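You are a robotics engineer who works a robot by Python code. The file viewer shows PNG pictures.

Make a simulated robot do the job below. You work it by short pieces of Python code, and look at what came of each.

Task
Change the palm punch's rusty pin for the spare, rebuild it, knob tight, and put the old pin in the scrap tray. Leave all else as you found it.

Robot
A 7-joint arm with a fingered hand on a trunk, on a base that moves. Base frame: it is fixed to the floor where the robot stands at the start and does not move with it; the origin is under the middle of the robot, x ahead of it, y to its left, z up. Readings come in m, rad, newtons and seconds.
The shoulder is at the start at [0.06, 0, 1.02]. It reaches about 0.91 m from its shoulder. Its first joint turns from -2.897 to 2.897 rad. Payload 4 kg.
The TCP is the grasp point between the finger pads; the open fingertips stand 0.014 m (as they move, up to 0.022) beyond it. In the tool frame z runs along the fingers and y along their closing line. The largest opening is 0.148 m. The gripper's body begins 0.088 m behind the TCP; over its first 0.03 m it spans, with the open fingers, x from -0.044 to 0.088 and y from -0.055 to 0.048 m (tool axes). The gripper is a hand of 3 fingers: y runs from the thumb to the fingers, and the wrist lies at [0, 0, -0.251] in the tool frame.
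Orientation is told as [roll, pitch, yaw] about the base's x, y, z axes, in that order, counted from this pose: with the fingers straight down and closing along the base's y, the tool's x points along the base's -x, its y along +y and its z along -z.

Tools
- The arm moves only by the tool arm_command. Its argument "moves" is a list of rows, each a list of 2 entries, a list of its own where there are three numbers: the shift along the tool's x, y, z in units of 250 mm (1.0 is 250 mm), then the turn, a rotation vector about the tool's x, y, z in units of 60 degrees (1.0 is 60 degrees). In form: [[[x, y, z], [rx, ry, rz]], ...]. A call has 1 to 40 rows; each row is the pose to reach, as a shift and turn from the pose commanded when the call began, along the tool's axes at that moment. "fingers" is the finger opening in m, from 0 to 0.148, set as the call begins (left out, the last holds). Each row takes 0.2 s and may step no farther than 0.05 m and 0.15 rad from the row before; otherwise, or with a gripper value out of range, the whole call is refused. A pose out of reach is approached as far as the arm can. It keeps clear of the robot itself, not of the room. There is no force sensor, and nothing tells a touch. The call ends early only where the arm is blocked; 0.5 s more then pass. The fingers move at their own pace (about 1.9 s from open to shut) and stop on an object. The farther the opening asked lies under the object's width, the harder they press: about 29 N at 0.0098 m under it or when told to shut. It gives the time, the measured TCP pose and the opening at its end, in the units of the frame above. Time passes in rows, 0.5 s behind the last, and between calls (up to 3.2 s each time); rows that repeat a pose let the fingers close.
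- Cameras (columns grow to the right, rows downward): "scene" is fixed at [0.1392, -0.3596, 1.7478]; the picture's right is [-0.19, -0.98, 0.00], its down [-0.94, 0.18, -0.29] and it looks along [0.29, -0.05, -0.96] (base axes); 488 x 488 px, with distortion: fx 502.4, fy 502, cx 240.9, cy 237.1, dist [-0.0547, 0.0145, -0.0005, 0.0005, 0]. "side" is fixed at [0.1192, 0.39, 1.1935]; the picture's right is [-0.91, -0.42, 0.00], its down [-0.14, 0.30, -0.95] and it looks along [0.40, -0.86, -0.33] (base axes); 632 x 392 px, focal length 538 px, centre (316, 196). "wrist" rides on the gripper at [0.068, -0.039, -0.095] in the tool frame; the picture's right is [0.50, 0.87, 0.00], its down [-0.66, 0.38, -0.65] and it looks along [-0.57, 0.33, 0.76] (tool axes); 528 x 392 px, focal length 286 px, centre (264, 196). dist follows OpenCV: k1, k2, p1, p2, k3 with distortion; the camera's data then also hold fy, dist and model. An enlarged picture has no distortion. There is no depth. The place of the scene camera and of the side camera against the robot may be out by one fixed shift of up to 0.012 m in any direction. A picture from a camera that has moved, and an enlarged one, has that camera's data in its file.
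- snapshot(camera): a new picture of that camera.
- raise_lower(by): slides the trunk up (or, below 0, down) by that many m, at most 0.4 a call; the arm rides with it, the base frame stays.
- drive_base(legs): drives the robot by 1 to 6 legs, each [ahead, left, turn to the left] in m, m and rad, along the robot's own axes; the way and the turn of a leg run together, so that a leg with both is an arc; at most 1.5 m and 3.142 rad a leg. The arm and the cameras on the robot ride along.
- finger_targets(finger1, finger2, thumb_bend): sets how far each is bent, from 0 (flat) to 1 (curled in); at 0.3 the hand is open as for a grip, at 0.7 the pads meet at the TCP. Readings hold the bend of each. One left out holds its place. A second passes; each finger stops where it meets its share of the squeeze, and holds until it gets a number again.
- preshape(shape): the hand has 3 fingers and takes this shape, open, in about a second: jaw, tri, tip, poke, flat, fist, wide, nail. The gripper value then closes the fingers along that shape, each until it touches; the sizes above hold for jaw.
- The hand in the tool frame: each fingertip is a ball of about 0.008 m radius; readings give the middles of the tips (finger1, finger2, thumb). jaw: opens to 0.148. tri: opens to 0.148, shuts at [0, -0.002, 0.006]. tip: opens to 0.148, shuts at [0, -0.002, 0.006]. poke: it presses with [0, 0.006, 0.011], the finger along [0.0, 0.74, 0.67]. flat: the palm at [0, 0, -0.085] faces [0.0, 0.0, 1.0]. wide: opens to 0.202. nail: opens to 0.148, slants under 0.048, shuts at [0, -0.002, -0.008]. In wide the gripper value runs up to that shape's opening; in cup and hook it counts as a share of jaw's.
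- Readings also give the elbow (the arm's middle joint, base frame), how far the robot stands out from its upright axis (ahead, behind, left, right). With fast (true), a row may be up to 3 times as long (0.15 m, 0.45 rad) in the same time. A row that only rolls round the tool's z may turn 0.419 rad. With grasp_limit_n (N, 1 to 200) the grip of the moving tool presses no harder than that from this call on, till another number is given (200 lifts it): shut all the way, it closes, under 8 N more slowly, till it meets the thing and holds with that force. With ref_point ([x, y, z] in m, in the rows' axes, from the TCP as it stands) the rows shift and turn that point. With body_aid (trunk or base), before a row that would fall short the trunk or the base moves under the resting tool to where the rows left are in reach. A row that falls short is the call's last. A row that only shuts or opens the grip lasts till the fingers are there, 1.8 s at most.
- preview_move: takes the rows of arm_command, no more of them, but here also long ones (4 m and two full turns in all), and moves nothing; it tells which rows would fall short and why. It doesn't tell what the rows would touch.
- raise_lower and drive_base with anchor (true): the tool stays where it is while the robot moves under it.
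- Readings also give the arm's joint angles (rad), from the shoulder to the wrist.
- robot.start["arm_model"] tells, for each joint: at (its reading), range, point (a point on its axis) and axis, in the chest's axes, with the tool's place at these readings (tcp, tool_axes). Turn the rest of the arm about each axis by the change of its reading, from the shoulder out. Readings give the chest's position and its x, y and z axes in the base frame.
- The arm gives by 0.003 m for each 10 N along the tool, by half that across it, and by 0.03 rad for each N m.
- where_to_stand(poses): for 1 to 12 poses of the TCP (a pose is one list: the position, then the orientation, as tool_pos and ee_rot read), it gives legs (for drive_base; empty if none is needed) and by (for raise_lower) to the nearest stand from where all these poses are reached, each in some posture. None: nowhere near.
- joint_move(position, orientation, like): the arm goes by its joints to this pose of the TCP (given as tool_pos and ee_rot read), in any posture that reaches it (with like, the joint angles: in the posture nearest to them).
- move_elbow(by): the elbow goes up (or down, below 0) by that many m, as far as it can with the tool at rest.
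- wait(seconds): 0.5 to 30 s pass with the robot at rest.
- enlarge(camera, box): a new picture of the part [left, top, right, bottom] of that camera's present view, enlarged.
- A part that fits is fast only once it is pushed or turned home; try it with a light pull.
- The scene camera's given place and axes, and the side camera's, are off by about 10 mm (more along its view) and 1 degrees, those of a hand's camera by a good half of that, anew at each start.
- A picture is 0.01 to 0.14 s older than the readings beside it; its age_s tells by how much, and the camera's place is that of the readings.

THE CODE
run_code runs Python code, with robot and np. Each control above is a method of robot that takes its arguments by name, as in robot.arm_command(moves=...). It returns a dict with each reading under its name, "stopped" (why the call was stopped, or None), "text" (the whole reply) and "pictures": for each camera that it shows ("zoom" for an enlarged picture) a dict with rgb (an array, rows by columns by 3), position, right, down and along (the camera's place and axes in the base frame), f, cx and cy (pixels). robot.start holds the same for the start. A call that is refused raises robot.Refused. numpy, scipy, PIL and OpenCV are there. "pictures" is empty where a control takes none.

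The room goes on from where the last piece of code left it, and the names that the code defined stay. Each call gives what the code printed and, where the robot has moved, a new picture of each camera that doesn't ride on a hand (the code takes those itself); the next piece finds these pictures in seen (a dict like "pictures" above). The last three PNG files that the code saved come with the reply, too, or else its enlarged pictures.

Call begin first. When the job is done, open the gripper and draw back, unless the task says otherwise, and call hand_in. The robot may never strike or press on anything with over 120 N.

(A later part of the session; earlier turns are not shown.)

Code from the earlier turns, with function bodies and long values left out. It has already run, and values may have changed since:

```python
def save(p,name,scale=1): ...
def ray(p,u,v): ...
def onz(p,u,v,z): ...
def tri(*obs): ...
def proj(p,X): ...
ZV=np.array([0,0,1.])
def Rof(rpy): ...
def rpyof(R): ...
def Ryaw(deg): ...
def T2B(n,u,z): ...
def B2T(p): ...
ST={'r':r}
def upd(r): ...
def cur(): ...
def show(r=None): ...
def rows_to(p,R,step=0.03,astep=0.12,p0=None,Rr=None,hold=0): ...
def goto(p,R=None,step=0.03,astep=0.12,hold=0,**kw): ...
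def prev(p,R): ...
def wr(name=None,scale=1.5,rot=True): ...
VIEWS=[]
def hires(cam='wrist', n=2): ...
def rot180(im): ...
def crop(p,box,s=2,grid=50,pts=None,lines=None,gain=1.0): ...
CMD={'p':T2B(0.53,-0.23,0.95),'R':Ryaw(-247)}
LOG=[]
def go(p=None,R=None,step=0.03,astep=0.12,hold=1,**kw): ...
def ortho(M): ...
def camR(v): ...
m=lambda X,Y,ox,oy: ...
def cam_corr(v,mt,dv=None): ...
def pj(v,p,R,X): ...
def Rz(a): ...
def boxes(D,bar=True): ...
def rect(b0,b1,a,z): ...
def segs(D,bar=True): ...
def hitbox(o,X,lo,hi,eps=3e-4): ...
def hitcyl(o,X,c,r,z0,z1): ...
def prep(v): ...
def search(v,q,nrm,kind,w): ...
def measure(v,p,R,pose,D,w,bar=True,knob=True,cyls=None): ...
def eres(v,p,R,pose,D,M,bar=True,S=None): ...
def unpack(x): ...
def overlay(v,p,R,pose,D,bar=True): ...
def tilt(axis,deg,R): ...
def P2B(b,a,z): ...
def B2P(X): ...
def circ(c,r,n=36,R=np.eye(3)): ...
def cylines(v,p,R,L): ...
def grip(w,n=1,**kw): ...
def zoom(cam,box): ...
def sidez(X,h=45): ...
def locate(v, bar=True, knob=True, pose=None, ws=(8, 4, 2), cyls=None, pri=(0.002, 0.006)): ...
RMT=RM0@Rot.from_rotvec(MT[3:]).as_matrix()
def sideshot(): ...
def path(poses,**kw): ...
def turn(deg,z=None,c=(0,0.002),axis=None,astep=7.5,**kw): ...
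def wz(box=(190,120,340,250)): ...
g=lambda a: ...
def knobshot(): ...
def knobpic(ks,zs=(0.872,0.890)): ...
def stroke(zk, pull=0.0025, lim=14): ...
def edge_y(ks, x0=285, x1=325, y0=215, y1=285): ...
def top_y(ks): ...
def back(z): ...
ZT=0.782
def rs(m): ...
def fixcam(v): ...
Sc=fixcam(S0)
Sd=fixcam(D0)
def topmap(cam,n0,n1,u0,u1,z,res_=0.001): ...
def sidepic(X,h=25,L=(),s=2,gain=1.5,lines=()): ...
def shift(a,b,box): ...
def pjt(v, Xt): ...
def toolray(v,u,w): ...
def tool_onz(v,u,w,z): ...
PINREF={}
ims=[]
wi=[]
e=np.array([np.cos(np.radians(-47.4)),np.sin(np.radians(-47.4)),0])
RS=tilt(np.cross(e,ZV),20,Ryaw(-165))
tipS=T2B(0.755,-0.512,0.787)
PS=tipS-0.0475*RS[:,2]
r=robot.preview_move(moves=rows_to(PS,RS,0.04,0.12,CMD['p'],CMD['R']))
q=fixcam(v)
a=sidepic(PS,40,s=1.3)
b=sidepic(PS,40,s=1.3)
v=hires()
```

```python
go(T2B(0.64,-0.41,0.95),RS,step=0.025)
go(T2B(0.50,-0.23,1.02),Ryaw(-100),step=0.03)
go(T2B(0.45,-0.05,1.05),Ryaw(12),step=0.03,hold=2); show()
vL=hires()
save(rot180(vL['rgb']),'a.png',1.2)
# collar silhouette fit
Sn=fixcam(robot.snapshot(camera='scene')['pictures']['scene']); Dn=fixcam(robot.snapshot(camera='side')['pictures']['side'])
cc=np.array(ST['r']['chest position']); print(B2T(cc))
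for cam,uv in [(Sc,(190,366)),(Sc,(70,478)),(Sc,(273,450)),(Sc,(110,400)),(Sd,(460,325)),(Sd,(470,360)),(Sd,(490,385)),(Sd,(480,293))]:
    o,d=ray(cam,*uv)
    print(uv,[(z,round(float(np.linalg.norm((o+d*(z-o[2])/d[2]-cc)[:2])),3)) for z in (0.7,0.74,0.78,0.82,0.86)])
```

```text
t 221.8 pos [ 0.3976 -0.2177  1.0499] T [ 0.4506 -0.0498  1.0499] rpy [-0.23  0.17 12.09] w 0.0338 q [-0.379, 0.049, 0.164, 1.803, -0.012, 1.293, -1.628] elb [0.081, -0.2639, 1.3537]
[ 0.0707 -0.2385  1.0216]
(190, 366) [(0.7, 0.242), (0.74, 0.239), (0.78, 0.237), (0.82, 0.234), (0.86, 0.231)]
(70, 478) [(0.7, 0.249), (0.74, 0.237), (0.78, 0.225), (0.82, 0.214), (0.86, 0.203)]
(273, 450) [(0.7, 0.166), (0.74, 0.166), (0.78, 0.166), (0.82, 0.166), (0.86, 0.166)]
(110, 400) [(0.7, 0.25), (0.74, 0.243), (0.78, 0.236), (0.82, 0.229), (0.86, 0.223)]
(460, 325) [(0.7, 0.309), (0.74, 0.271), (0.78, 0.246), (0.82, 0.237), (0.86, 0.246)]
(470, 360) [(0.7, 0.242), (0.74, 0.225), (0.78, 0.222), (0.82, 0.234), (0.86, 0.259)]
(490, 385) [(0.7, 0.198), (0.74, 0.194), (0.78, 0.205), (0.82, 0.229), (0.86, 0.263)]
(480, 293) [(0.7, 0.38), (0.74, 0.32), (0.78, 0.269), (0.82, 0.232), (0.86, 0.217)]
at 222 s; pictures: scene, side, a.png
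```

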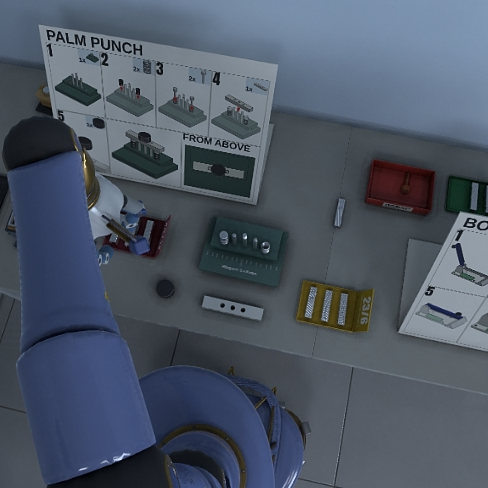

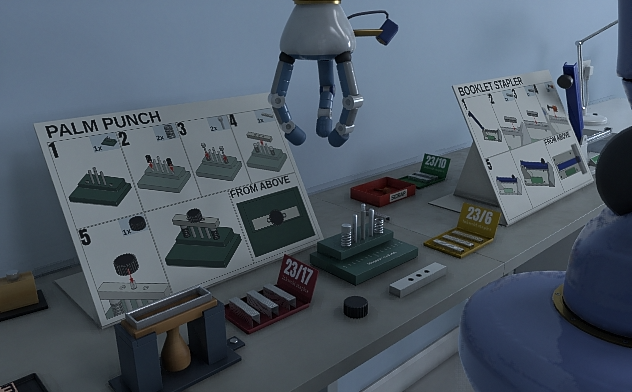

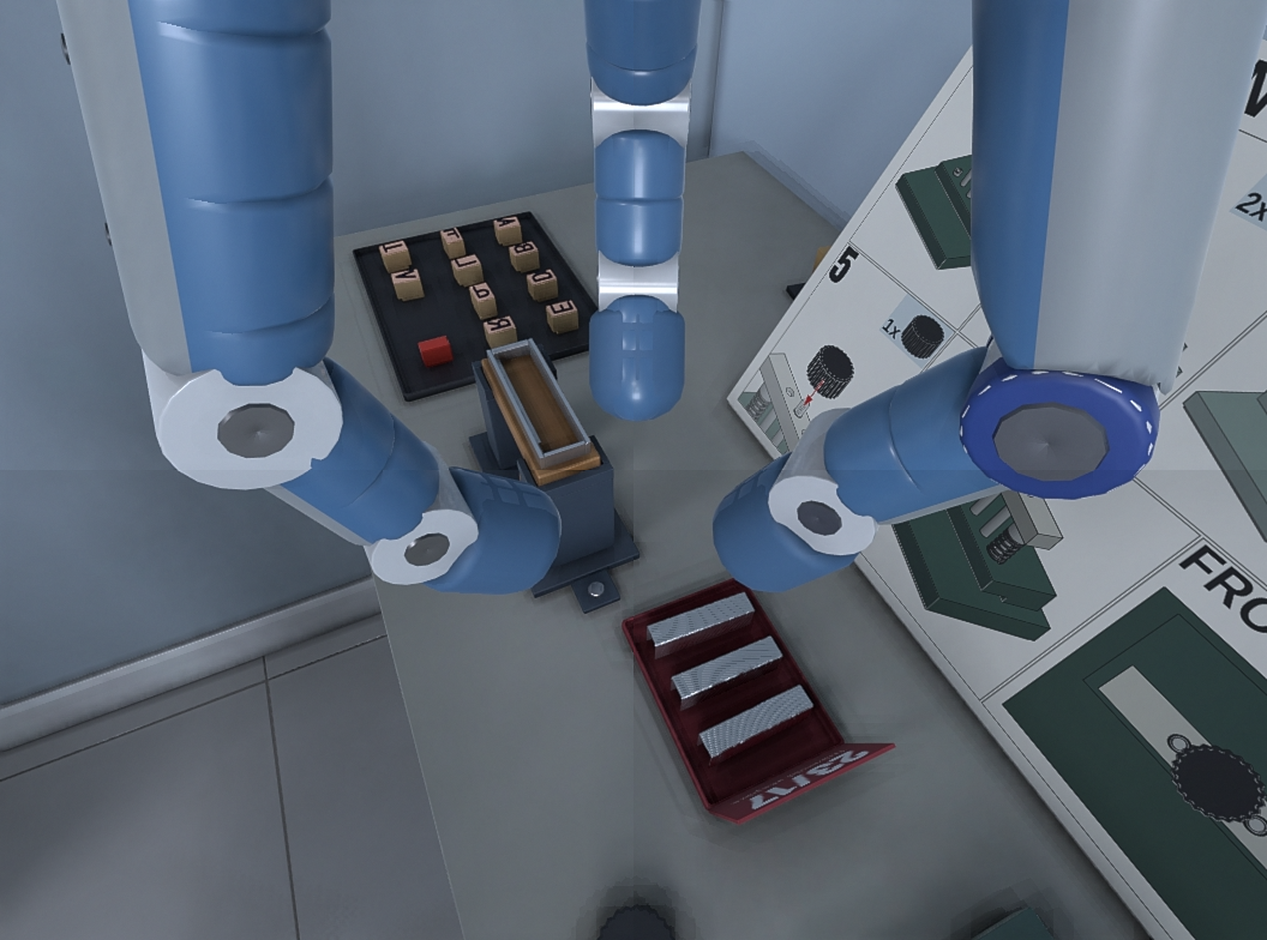

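```python
q=fixcam(vL)
f=lambda x,y,z:B2T(onz(q,1056-x/1.2,784-y/1.2,z))
print('wall foot',f(0,750,0),f(380,612,0),'table end',f(745,152,ZT),f(340,236,ZT),'edge',f(462,938,ZT),f(375,575,ZT))
print('leg',B2T(onz(Sc,42,303,0)),B2T(onz(Sc,35,306,0)))
for yy in (-82,-22):
  for zz in (0.834,):
    ps=[list(T2B(0.794,0.25,z))+[0,0,np.radians(yy)] for z in (0.834,0.89)]
    print(robot.where_to_stand(poses=[[float(a) for a in p] for p in ps])['text'])
print(ST['r']['stands out'],ST['r']['trunk travel left (down, up)'])
```

```text
wall foot [-0.3361  0.6429  0.    ] [0.2686 0.6353 0.    ] table end [0.8746 0.5366 0.782 ] [0.4186 0.5433 0.782 ] edge [ 0.3655 -0.0597  0.782 ] [0.3695 0.1431 0.782 ]
leg [0.4319 0.4752 0.    ] [0.4163 0.4965 0.    ]
legs: [[0.15, 0.375, 0.0]]
by: 0.1
legs: [[0.15, 0.375, 0.0]]
by: 0.1
[0.433, 0.332, 0.338, 0.298] [-0.455, 0.135]
at 222 s; pictures: scene, side
```

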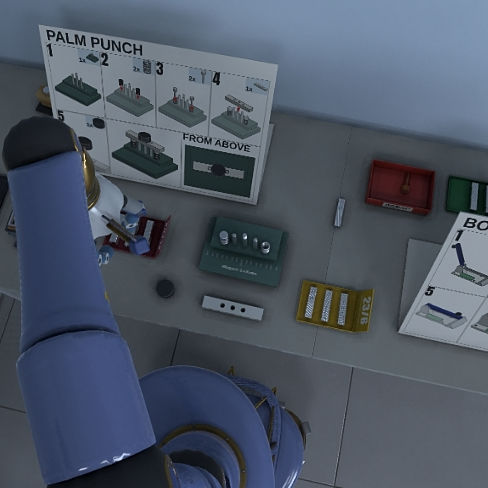

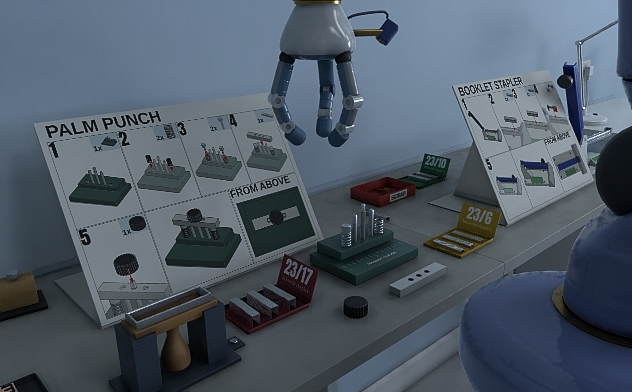

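```python
q=fixcam(VIEWS[7])
for uv in [(345,463),(462,447),(255,375)]: print(B2T(onz(q,*uv,0)))
save(crop(VIEWS[7],[100,300,950,784],1.5,gain=1.3),'a.png')
```

```text
[-0.4878  0.6527  0.    ]
[-0.5043  0.3     0.    ]
[-0.1305  0.7265  0.    ]
at 222 s; pictures: a.png
```

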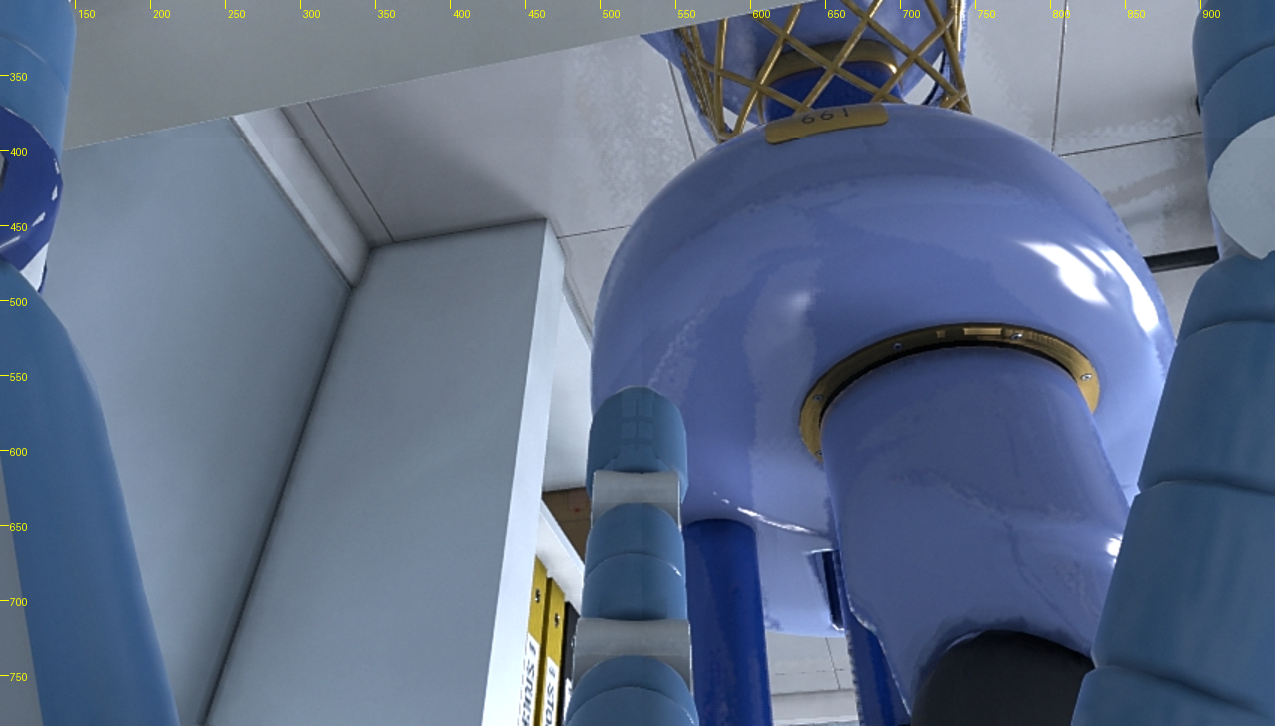

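```python
go(T2B(0.47,-0.238,1.03),Ryaw(-82.4),step=0.03,hold=2); ST['psi']=-82.4
r=upd(robot.raise_lower(by=0.09)); show()
r=upd(robot.drive_base(legs=[[0,0.44,0],[0.045,0,0]])); print(r['text'])
CMD['p'],CMD['R']=cur(); LOG.clear(); print(B2T(np.array(r['chest position'])))
```

```text
t 226.8 pos [ 0.3452 -0.3987  1.1182] T [ 0.4711 -0.2371  1.1182] rpy [  0.23  -0.17 -82.22] w 0.0338 q [-0.106, -0.037, -0.098, 1.96, -0.005, 1.215, -0.515] elb [0.0475, -0.2805, 1.4478]
time: 231.0
tool_pos: [0.5553, -0.0088, 1.1194]
ee_rot: [0.004, -0.003, -1.435]
width: 0.0338
shape: jaw
bend: [0.61, 0.61, 0.61]
fingertips: [[0.022, 0.0123, 0.006], [-0.022, 0.013, 0.0062], [-0.0002, -0.0252, 0.0065]]
joint angles: [-0.106, -0.038, -0.098, 1.96, -0.005, 1.216, -0.517]
elbow: [0.2613, 0.1091, 1.4464]
trunk travel left (down, up): [-0.544, 0.046]
robot x, y, heading: [0.1864, 0.1385, -0.39]
stands out: [0.463, 0.343, 0.338, 0.319]
chest position: [0.1839, 0.1437, 1.1083]
chest axes: [[0.9246, -0.381, -0.0003], [0.381, 0.9246, -0.0002], [0.0004, 0.0, 1.0]]
[0.1153 0.2029 1.1083]
at 231 s; pictures: scene, side
```

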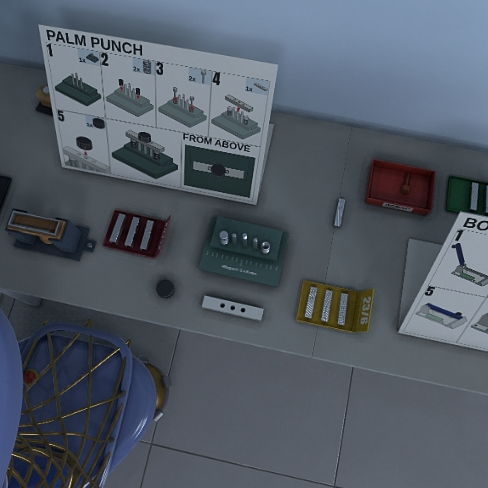

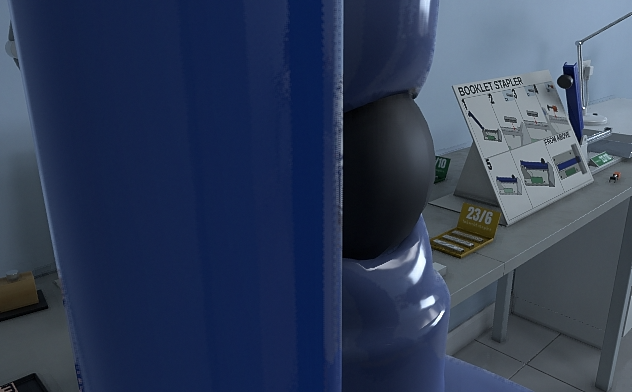

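```python
for tgt in [T2B(0.70,0.29,0.95),T2B(0.794,0.25,0.90),T2B(0.794,0.25,0.834)]:
    print(robot.preview_move(moves=rows_to(tgt,Ryaw(-82.4),0.04,0.12,CMD['p'],CMD['R']))['text'])
go(T2B(0.60,0.29,1.03),Ryaw(-82.4),step=0.03)
go(T2B(0.72,0.29,0.92),Ryaw(-82.4),step=0.025,hold=2); show()
s1=hires()
go(T2B(0.76,0.30,0.89),Ryaw(-130),step=0.02,hold=2); show()
s2=hires()
SP=T2B(0.7944,0.2504,0.8338)
ims=[]
for v in (s1,s2):
    q=fixcam(v); ims.append(crop(v,[250,100,850,700],1.1,pts=[pj(v,q['position'],camR(q),SP)[0]],gain=1.3))
save(np.hstack(ims),'a.png')
```

```text
every row is in reach
fingertips at the last pose, as now bent (base frame): [[0.766, 0.026, 0.945], [0.773, -0.018, 0.945], [0.732, -0.001, 0.945]]
every row is in reach
fingertips at the last pose, as now bent (base frame): [[0.838, -0.047, 0.895], [0.844, -0.091, 0.895], [0.804, -0.074, 0.895]]
every row is in reach
fingertips at the last pose, as now bent (base frame): [[0.837, -0.047, 0.829], [0.844, -0.091, 0.829], [0.804, -0.074, 0.829]]
t 234.5 pos [ 0.7754 -0.0061  0.9204] T [0.7192 0.2898 0.9204] rpy [ -0.11  -0.06 -82.22] w 0.0338 q [-0.164, 0.784, -0.01, 1.382, 0.007, 0.977, -0.372] elb [0.4958, 0.0607, 1.3216]
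t 236.3 pos [ 0.8168 -0.0102  0.8905] T [0.7591 0.3018 0.8905] rpy [  -0.11    0.06 -130.29] w 0.0338 q [-0.265, 0.96, -0.185, 1.152, 0.176, 1.045, 0.379] elb [0.5319, 0.0767, 1.2712]
at 236 s; pictures: scene, side, a.png
```

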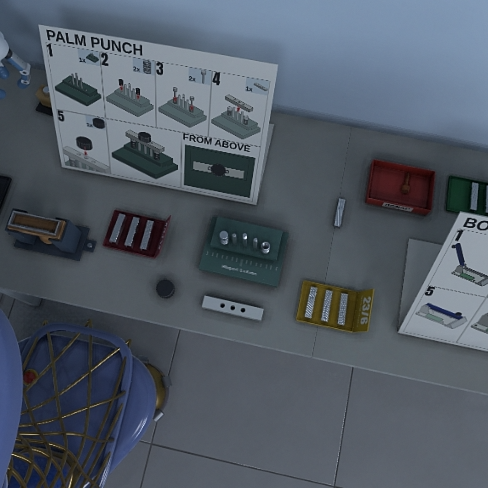

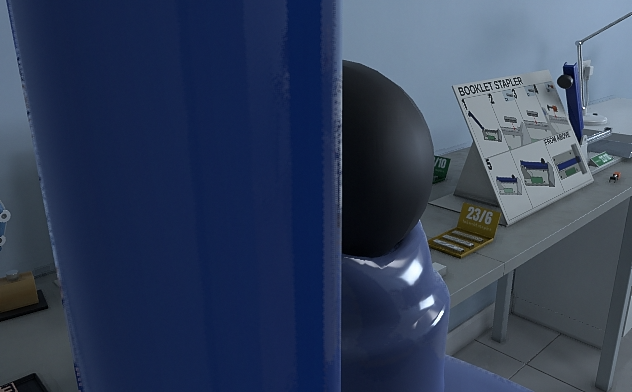

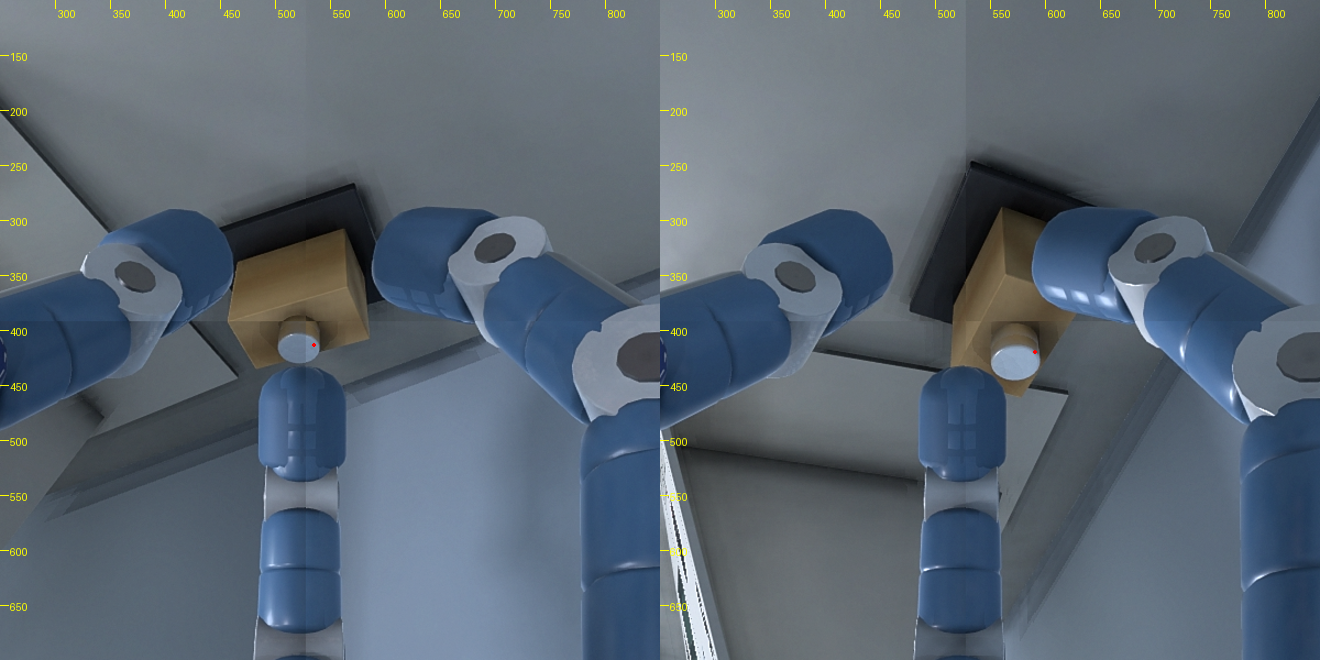

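```python
go(T2B(0.785,0.256,0.885),Ryaw(-82.4),step=0.02,hold=2); show()
s3=hires()
save(np.hstack([crop(s1,[440,290,600,450],2.7,grid=20,gain=1.5),crop(s2,[490,310,650,470],2.7,grid=20,gain=1.5),crop(s3,[440,220,620,400],2.4,grid=20,gain=1.5)]),'a.png',1.2)
zz=zoom('side',[0,215,120,325]); save(crop(zz,[0,0,632,392],2,gain=1.6),'b.png')
```

```text
t 238.2 pos [ 0.8215 -0.0629  0.8859] T [0.7835 0.2549 0.8859] rpy [ -0.23   0.06 -82.39] w 0.0338 q [-0.089, 1.031, -0.007, 1.011, 0.005, 1.103, -0.442] elb [0.5341, 0.0299, 1.2508]
at 238 s; pictures: scene, side, a.png, b.png
```

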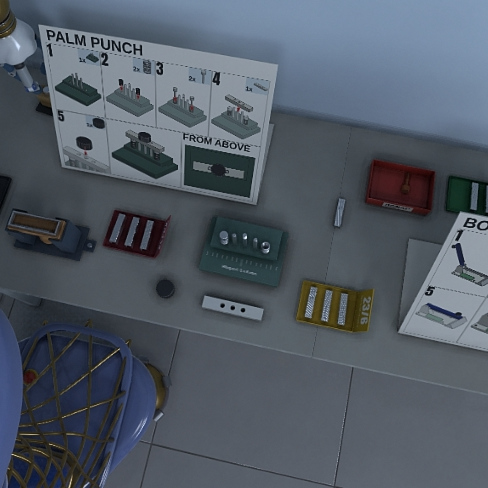

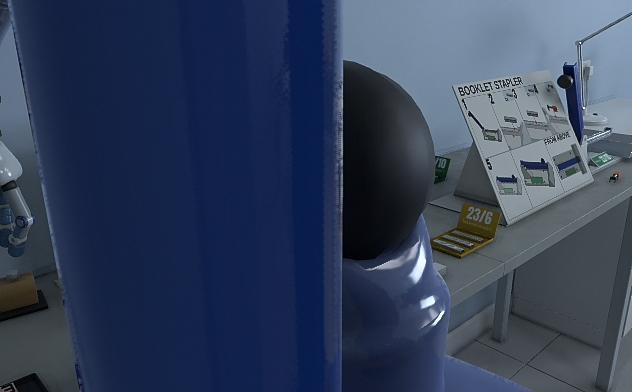

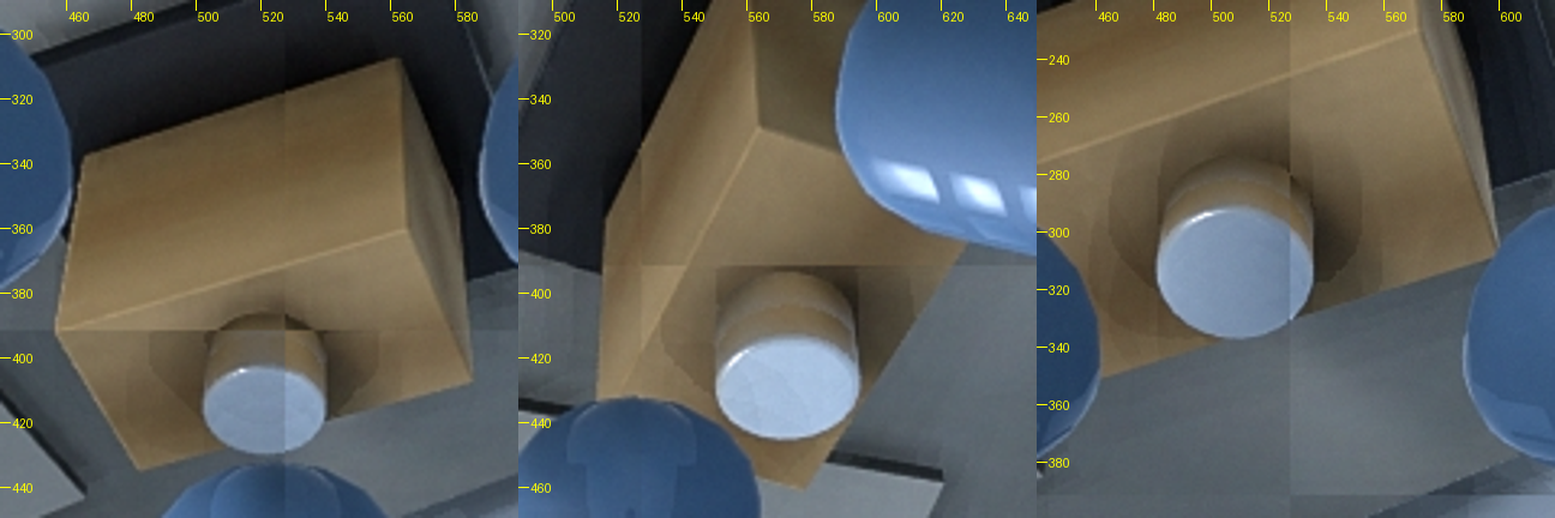

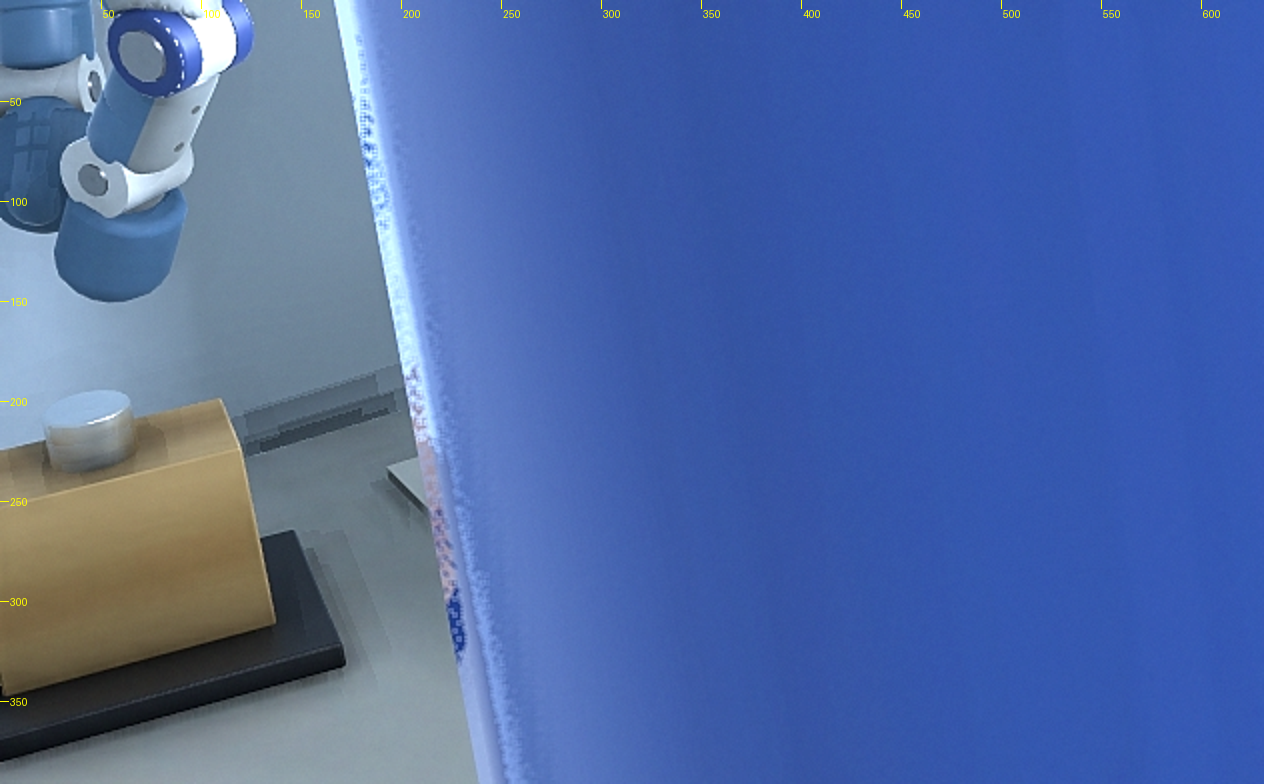

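```python
f1,f2,f3=[fixcam(v) for v in (s1,s2,s3)]
SP,e=tri((f1,521.8,416.2),(f2,573.2,429.4),(f3,508.8,314.4)); print(B2T(SP),e)
X,e=tri((f1,565,361),(f2,564.3,349.2),(f3,572,230.8)); print(B2T(X),e)
X2,e=tri((f1,482.6,435),(f2,578.8,460.9)); print(B2T(X2),e)
X3,e=tri((f1,440+472/3.24,290+380/3.24),(f3,440+(1499-1036.8)/2.88,220+256/2.88)); print(B2T(X3),e)
print('dia',(1313-1157)/2.88/571.6*((SP-f3['position'])@f3['along']))
print(np.mean([l[0] for l in LOG],0)*1000,np.mean([l[1] for l in LOG],0)*1000)
```

```text
[0.7882 0.2476 0.8382] [0.0013753676035313724, 0.0005756201776949543, 0.0011732903913605904]
[0.7784 0.274  0.8276] [0.0013126362168777988, 0.0006437767940151383, 0.0010451695861379063]
[0.7994 0.2195 0.8267] [0.000970194828436124, 0.0009701948284361455]
[0.7987 0.2724 0.8378] [0.00011909787770466244, 0.00011909787770475501]
dia 0.016041904150005032
[-0.5551  0.4206  0.275 ] [-0.3621  1.1115  0.3467]
at 238 s; pictures: none, as the robot has not moved
```

```python
go(np.r_[SP[:2],0.875],step=0.01)
go(np.r_[SP[:2],0.858],step=0.006,hold=2); show()
def headpic(z,L=None,s=3.2,box=(225,150,305,230)):
    v=wz(box); q=fixcam(v)
    # circle where a head centred on the tool axis would be
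    dz=CMD['p'][2]-z
    ln=[pjt(v,circ([0,0,dz],0.008))-0.5]
    return v,crop(v,[0,0,528,392],1.6,lines=ln,gain=1.3)
v,im=headpic(0.838,box=(215,140,315,230))
vo=PINREF[0.902][1]
im2=crop(vo,[0,0,528,392],1.6,lines=[pjt(vo,circ([0,0,0],0.008))-0.5],gain=1.3)
save(np.hstack([im,im2]),'a.png')
zz=zoom('side',[0,215,120,325]); save(crop(zz,[0,0,250,392],2,gain=1.6),'b.png')
```

```text
t 240.0 pos [ 0.8231 -0.0697  0.8573] T [0.7876 0.2492 0.8573] rpy [ -0.34   0.17 -82.45] w 0.0338 q [-0.077, 1.086, -0.007, 0.991, 0.005, 1.068, -0.452] elb [0.5383, 0.0253, 1.2328]
at 240 s; pictures: scene, side, a.png, b.png
```

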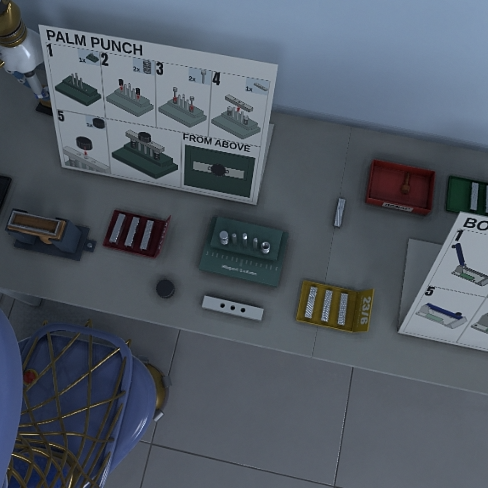

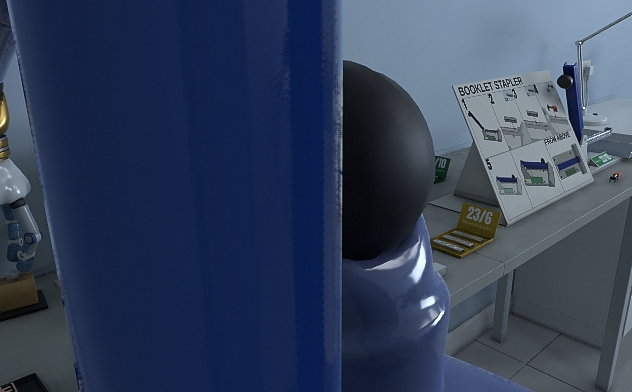

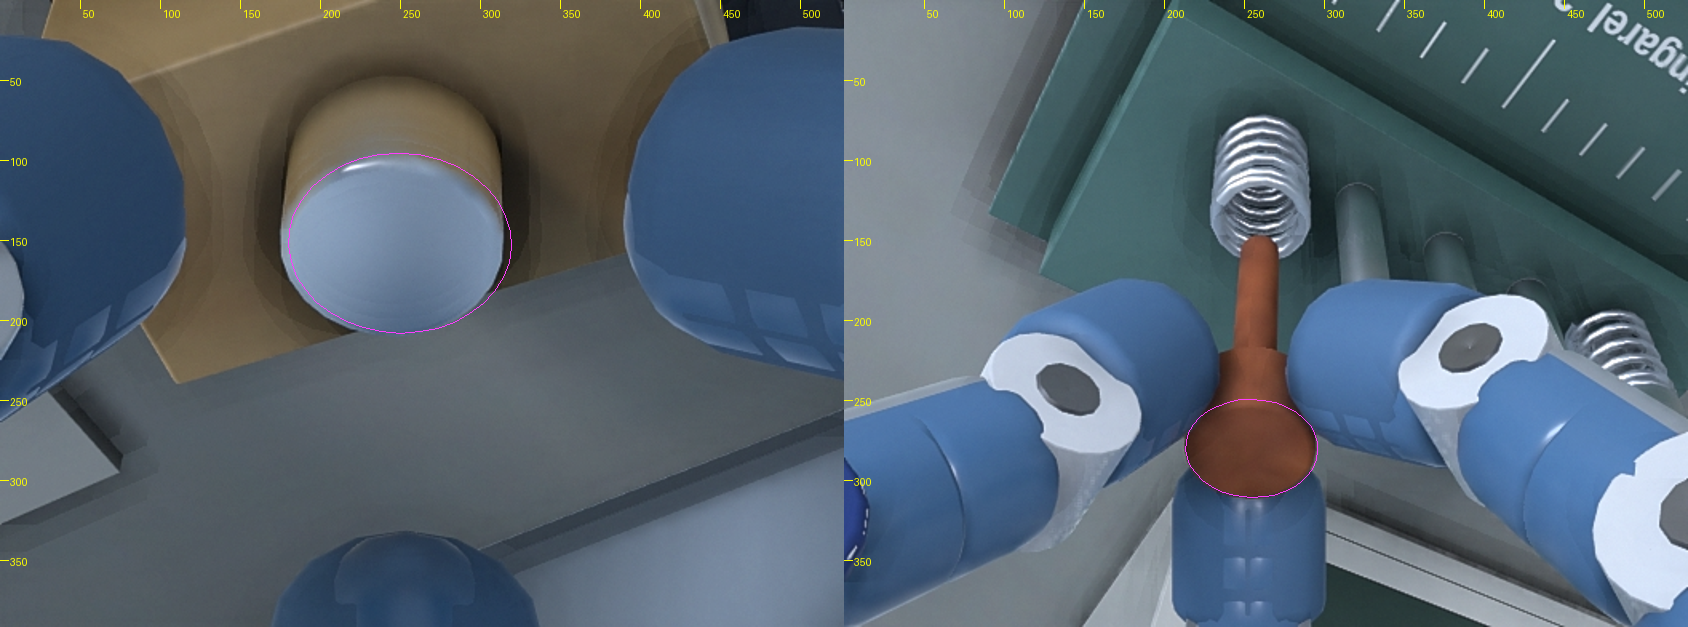

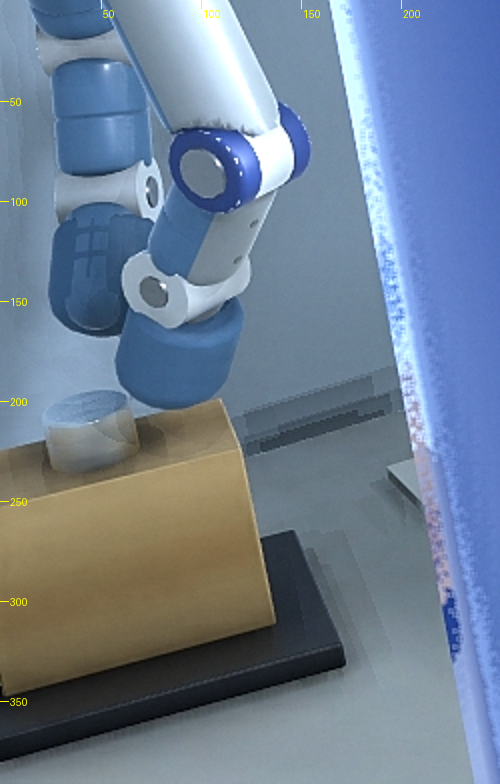

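```python
rt=CMD['R']@RMT[:,0]
SPX=SP[:2]-0.0006*rt[:2]
grip(0.028)
go(np.r_[SPX,0.845],step=0.005)
go(np.r_[SPX,0.8402],step=0.002,hold=2); show()
v,im=headpic(0.838,box=(205,140,325,240))
save(im,'a.png',1.3)
zz=zoom('side',[0,235,90,305]); save(crop(zz,[0,0,320,392],2.5,gain=1.6),'b.png')
```

```text
w 0.0276 [0.65, 0.65, 0.62] [[0.0153, 0.0086, 0.0052], [-0.0155, 0.0096, 0.0032], [0.0001, -0.0198, 0.0052]]
t 243.1 pos [ 0.8213 -0.07    0.8421] T [0.786  0.2483 0.8421] rpy [ -0.23   0.17 -82.45] w 0.0283 q [-0.075, 1.11, -0.005, 0.998, 0.005, 1.037, -0.454] elb [0.5411, 0.023, 1.2249]
at 243 s; pictures: scene, side, a.png, b.png
```

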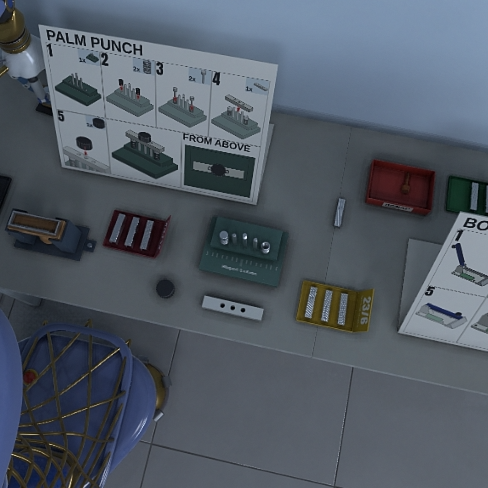

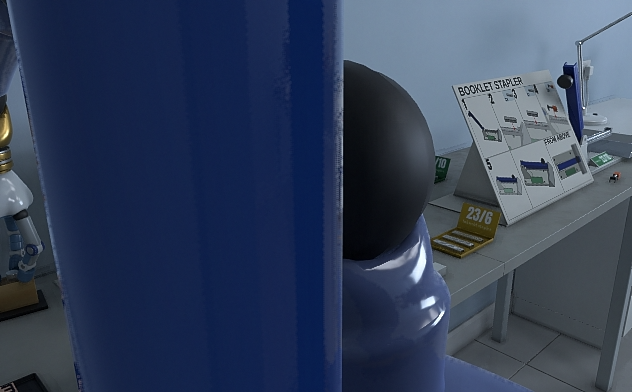

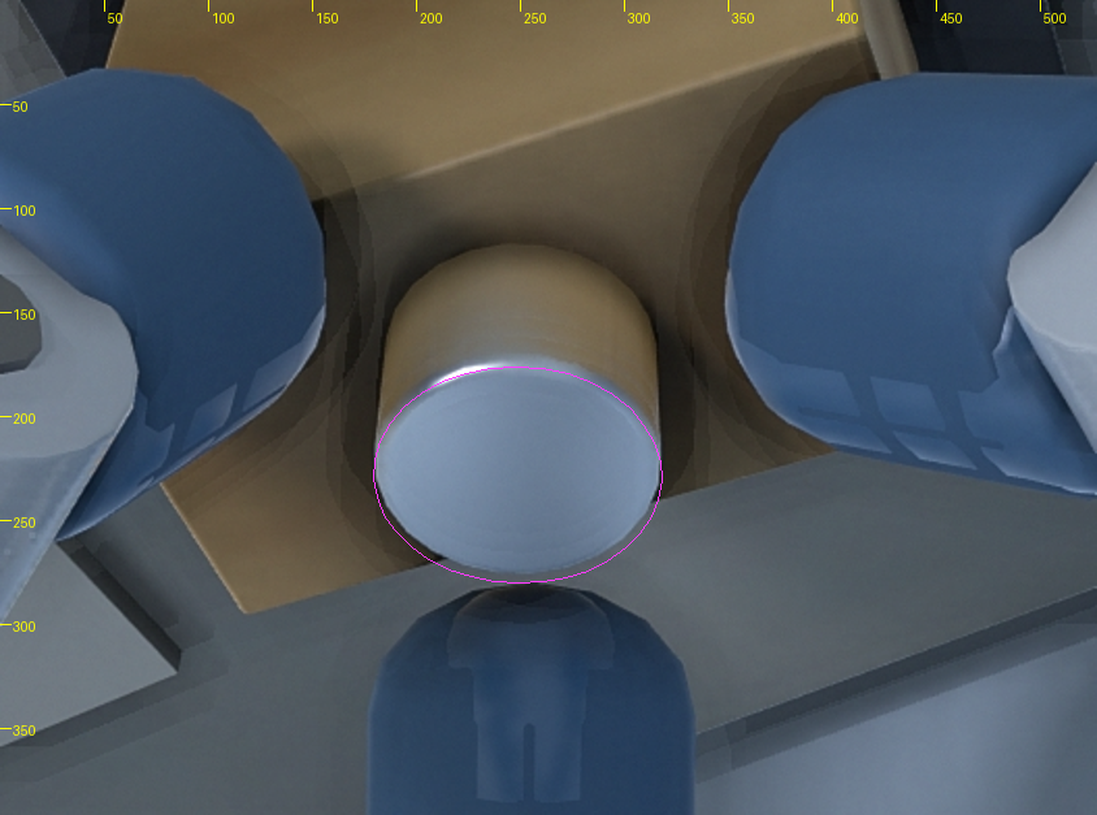

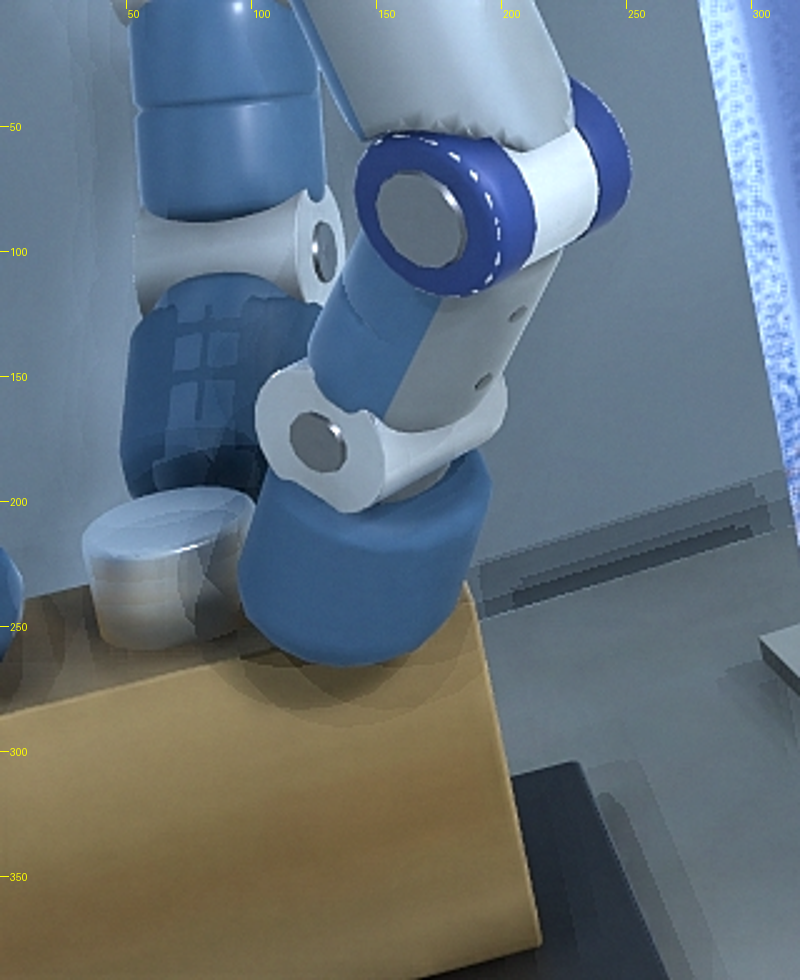

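```python
va=v
go(np.r_[SPX,0.8392],hold=2); show()
vb=wz((205,140,325,240)); print(shift(va,vb,(175,110,330,275)),shift(va,vb,(345,40,500,200)),ST['r']['fingertips'])
go(np.r_[SPX,0.8384],hold=2); show()
vb=wz((205,140,325,240)); print(shift(va,vb,(175,110,330,275)),shift(va,vb,(345,40,500,200)),ST['r']['fingertips'])
```

```text
t 243.8 pos [ 0.8216 -0.0704  0.8422] T [0.7864 0.248  0.8422] rpy [ -0.17   0.17 -82.39] w 0.0281 q [-0.073, 1.112, -0.003, 0.993, 0.007, 1.038, -0.456] elb [0.5376, 0.0213, 1.2279]
[ 1.41 -3.1   0.99] [ 1.06 -3.16  0.99] [[0.0187, 0.0113, 0.006], [-0.0189, 0.0104, 0.0056], [-0.0003, -0.0224, 0.0058]]
t 244.5 pos [ 0.8211 -0.0702  0.8422] T [0.7859 0.248  0.8422] rpy [ -0.17   0.17 -82.39] w 0.0281 q [-0.073, 1.11, -0.003, 0.998, 0.007, 1.035, -0.456] elb [0.5427, 0.0204, 1.2269]
[3.93 0.29 1.  ] [ 3.2  -0.13  0.99] [[0.0187, 0.0113, 0.006], [-0.0189, 0.0104, 0.0056], [-0.0003, -0.0224, 0.0058]]
at 245 s; pictures: scene, side, 520_zoom.png, 522_zoom.png
```

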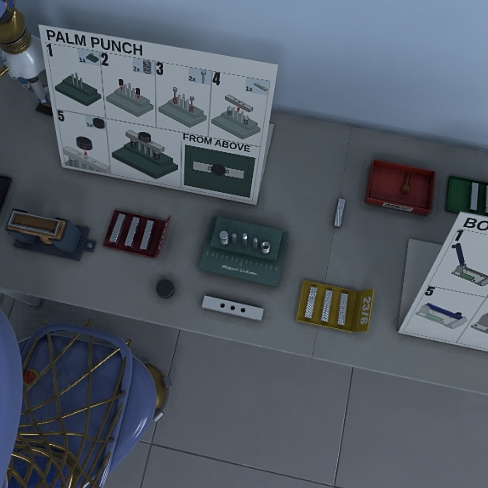

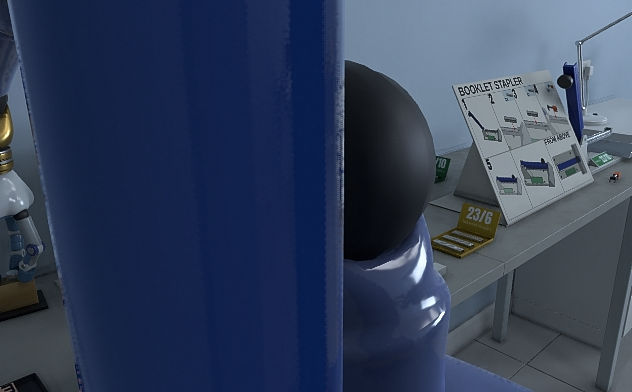

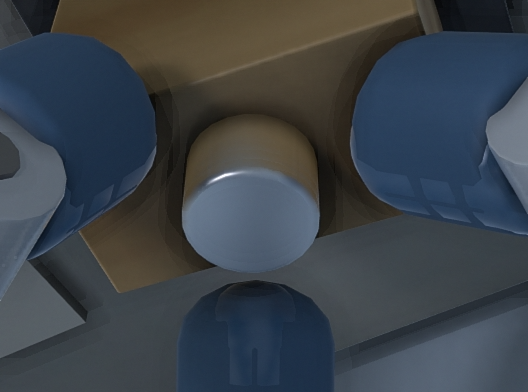

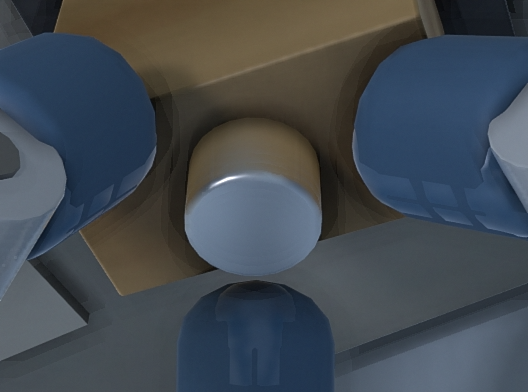

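```python
go(np.r_[SPX,0.8406],hold=1)
grip(0.0,n=6,grasp_limit_n=7); show()
va=wz((205,120,325,240)); za=zoom('side',[0,235,90,305])
go(np.r_[SPX,0.8475],step=0.0015,hold=2); show(); print(ST['r']['fingertips'])
vb=wz((205,120,325,240)); zb=zoom('side',[0,235,90,305])
ln=lambda v:[pjt(v,circ([0,0,0.0025],0.008))-0.5]
save(np.hstack([crop(v_,[60,0,470,392],1.6,lines=ln(v_),gain=1.4) for v_ in (va,vb)]),'a.png')
save(np.hstack([crop(v_,[0,60,260,392],2.4,gain=1.6) for v_ in (za,zb)]),'b.png')
```

```text
w 0.0143 [0.68, 0.66, 0.66] [[0.0113, 0.0065, 0.0052], [-0.0124, 0.0086, 0.0046], [0.0001, -0.0131, 0.0051]]
t 247.4 pos [ 0.8216 -0.0714  0.8413] T [0.7868 0.2471 0.8413] rpy [ -0.34   0.06 -82.39] w 0.0143 q [-0.077, 1.112, -0.005, 0.995, 0.003, 1.04, -0.452] elb [0.5418, 0.0228, 1.2244]
t 248.9 pos [ 0.8226 -0.071   0.8472] T [0.7876 0.2478 0.8472] rpy [ -0.34   0.11 -82.39] w 0.0141 q [-0.077, 1.101, -0.005, 0.995, 0.003, 1.051, -0.452] elb [0.5417, 0.0176, 1.227]
[[0.0113, 0.0065, 0.0052], [-0.0124, 0.0086, 0.0046], [0.0001, -0.0131, 0.0051]]
at 249 s; pictures: scene, side, a.png, b.png
```

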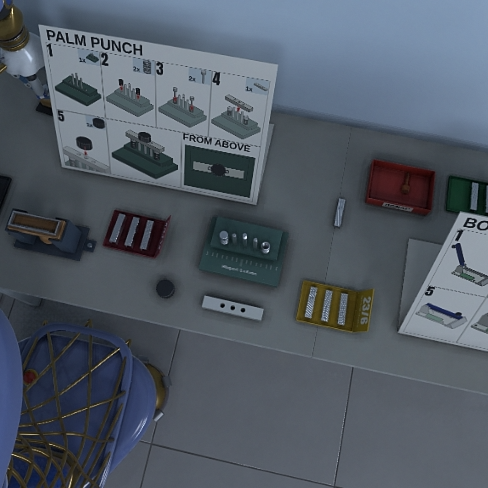

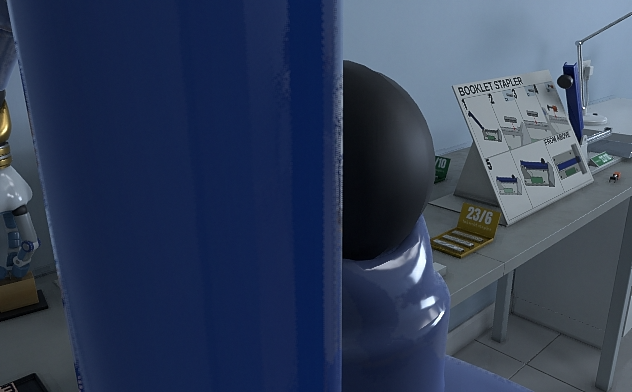

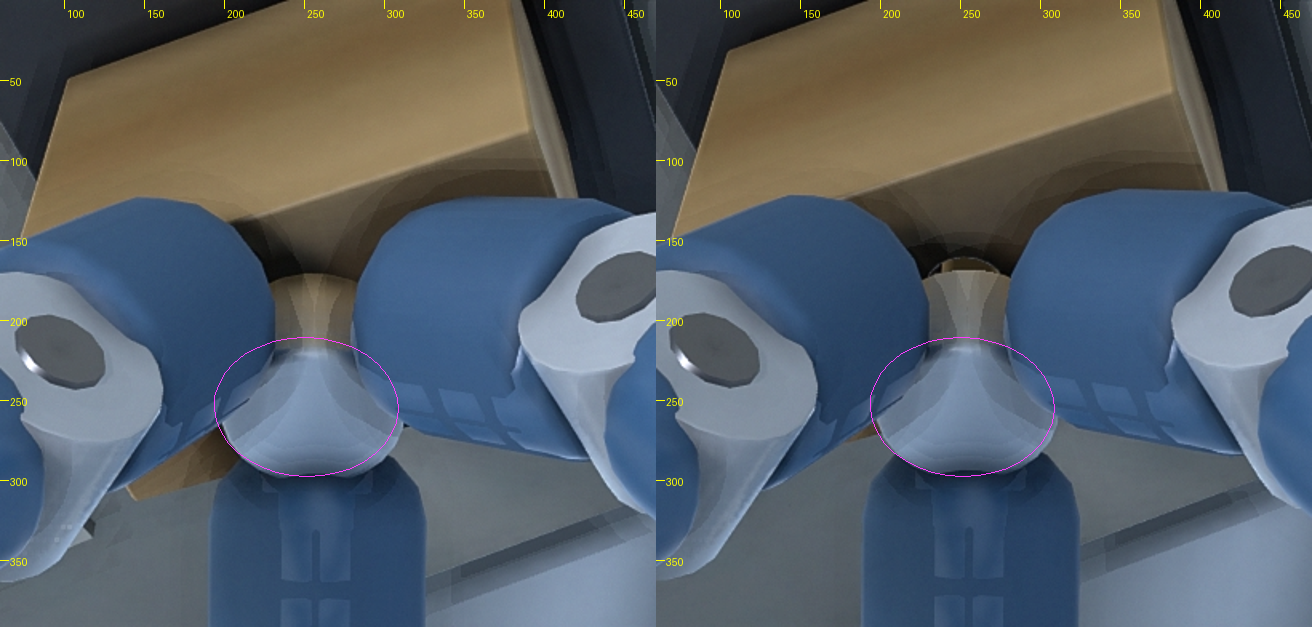

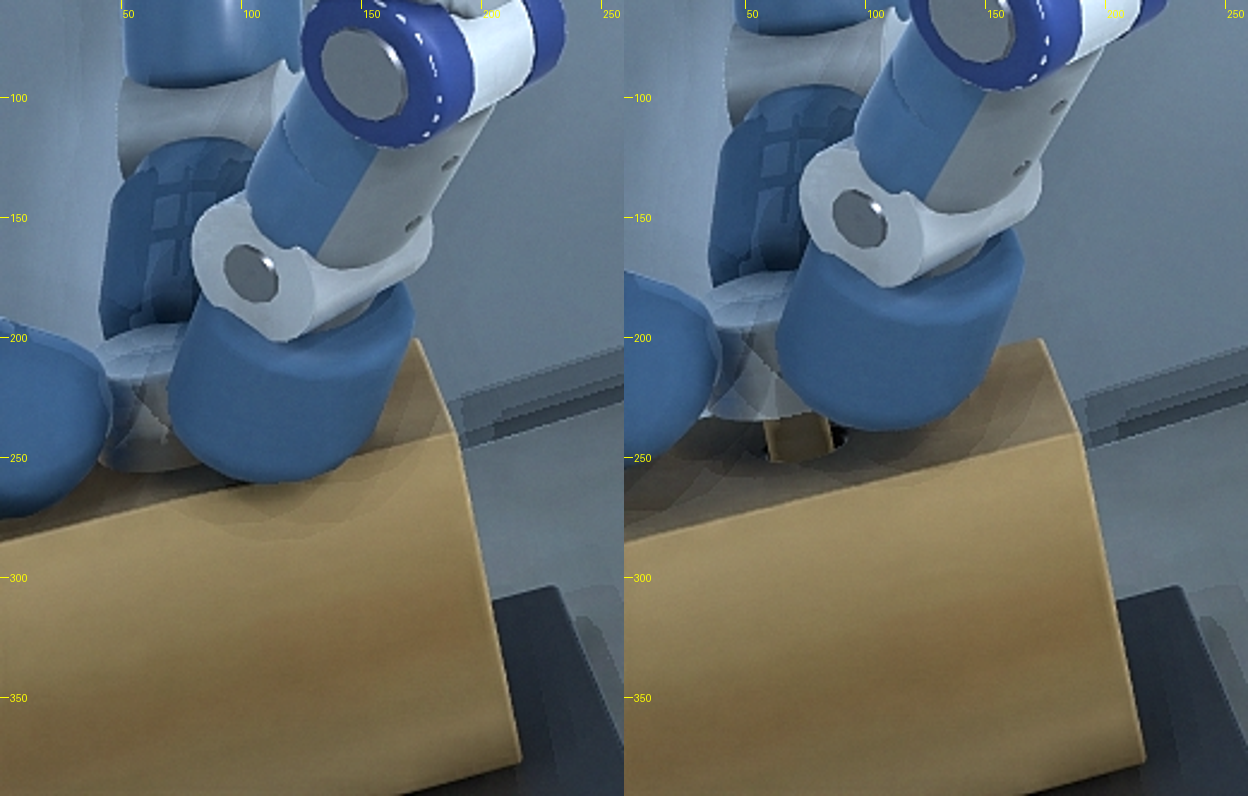

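```python
go(np.r_[SPX,0.862],step=0.0025,hold=2)
vc=wz((205,120,325,240))
r=upd(robot.wait(seconds=6))
vd=wz((205,120,325,240))
print(shift(vb,vc,(215,200,300,300)),shift(vc,vd,(215,200,300,300)),r['width'],r['fingertips'])
save(np.hstack([crop(v_,[60,0,470,392],1.6,lines=ln(v_),gain=1.4) for v_ in (vc,vd)]),'a.png')
```

```text
[ 0.02 -0.04  1.  ] [-0.21  0.42  0.99] 0.014 [[0.0106, 0.0064, 0.006], [-0.0133, 0.0063, 0.0053], [0.0001, -0.0131, 0.0051]]
at 257 s; pictures: scene, side, a.png
```

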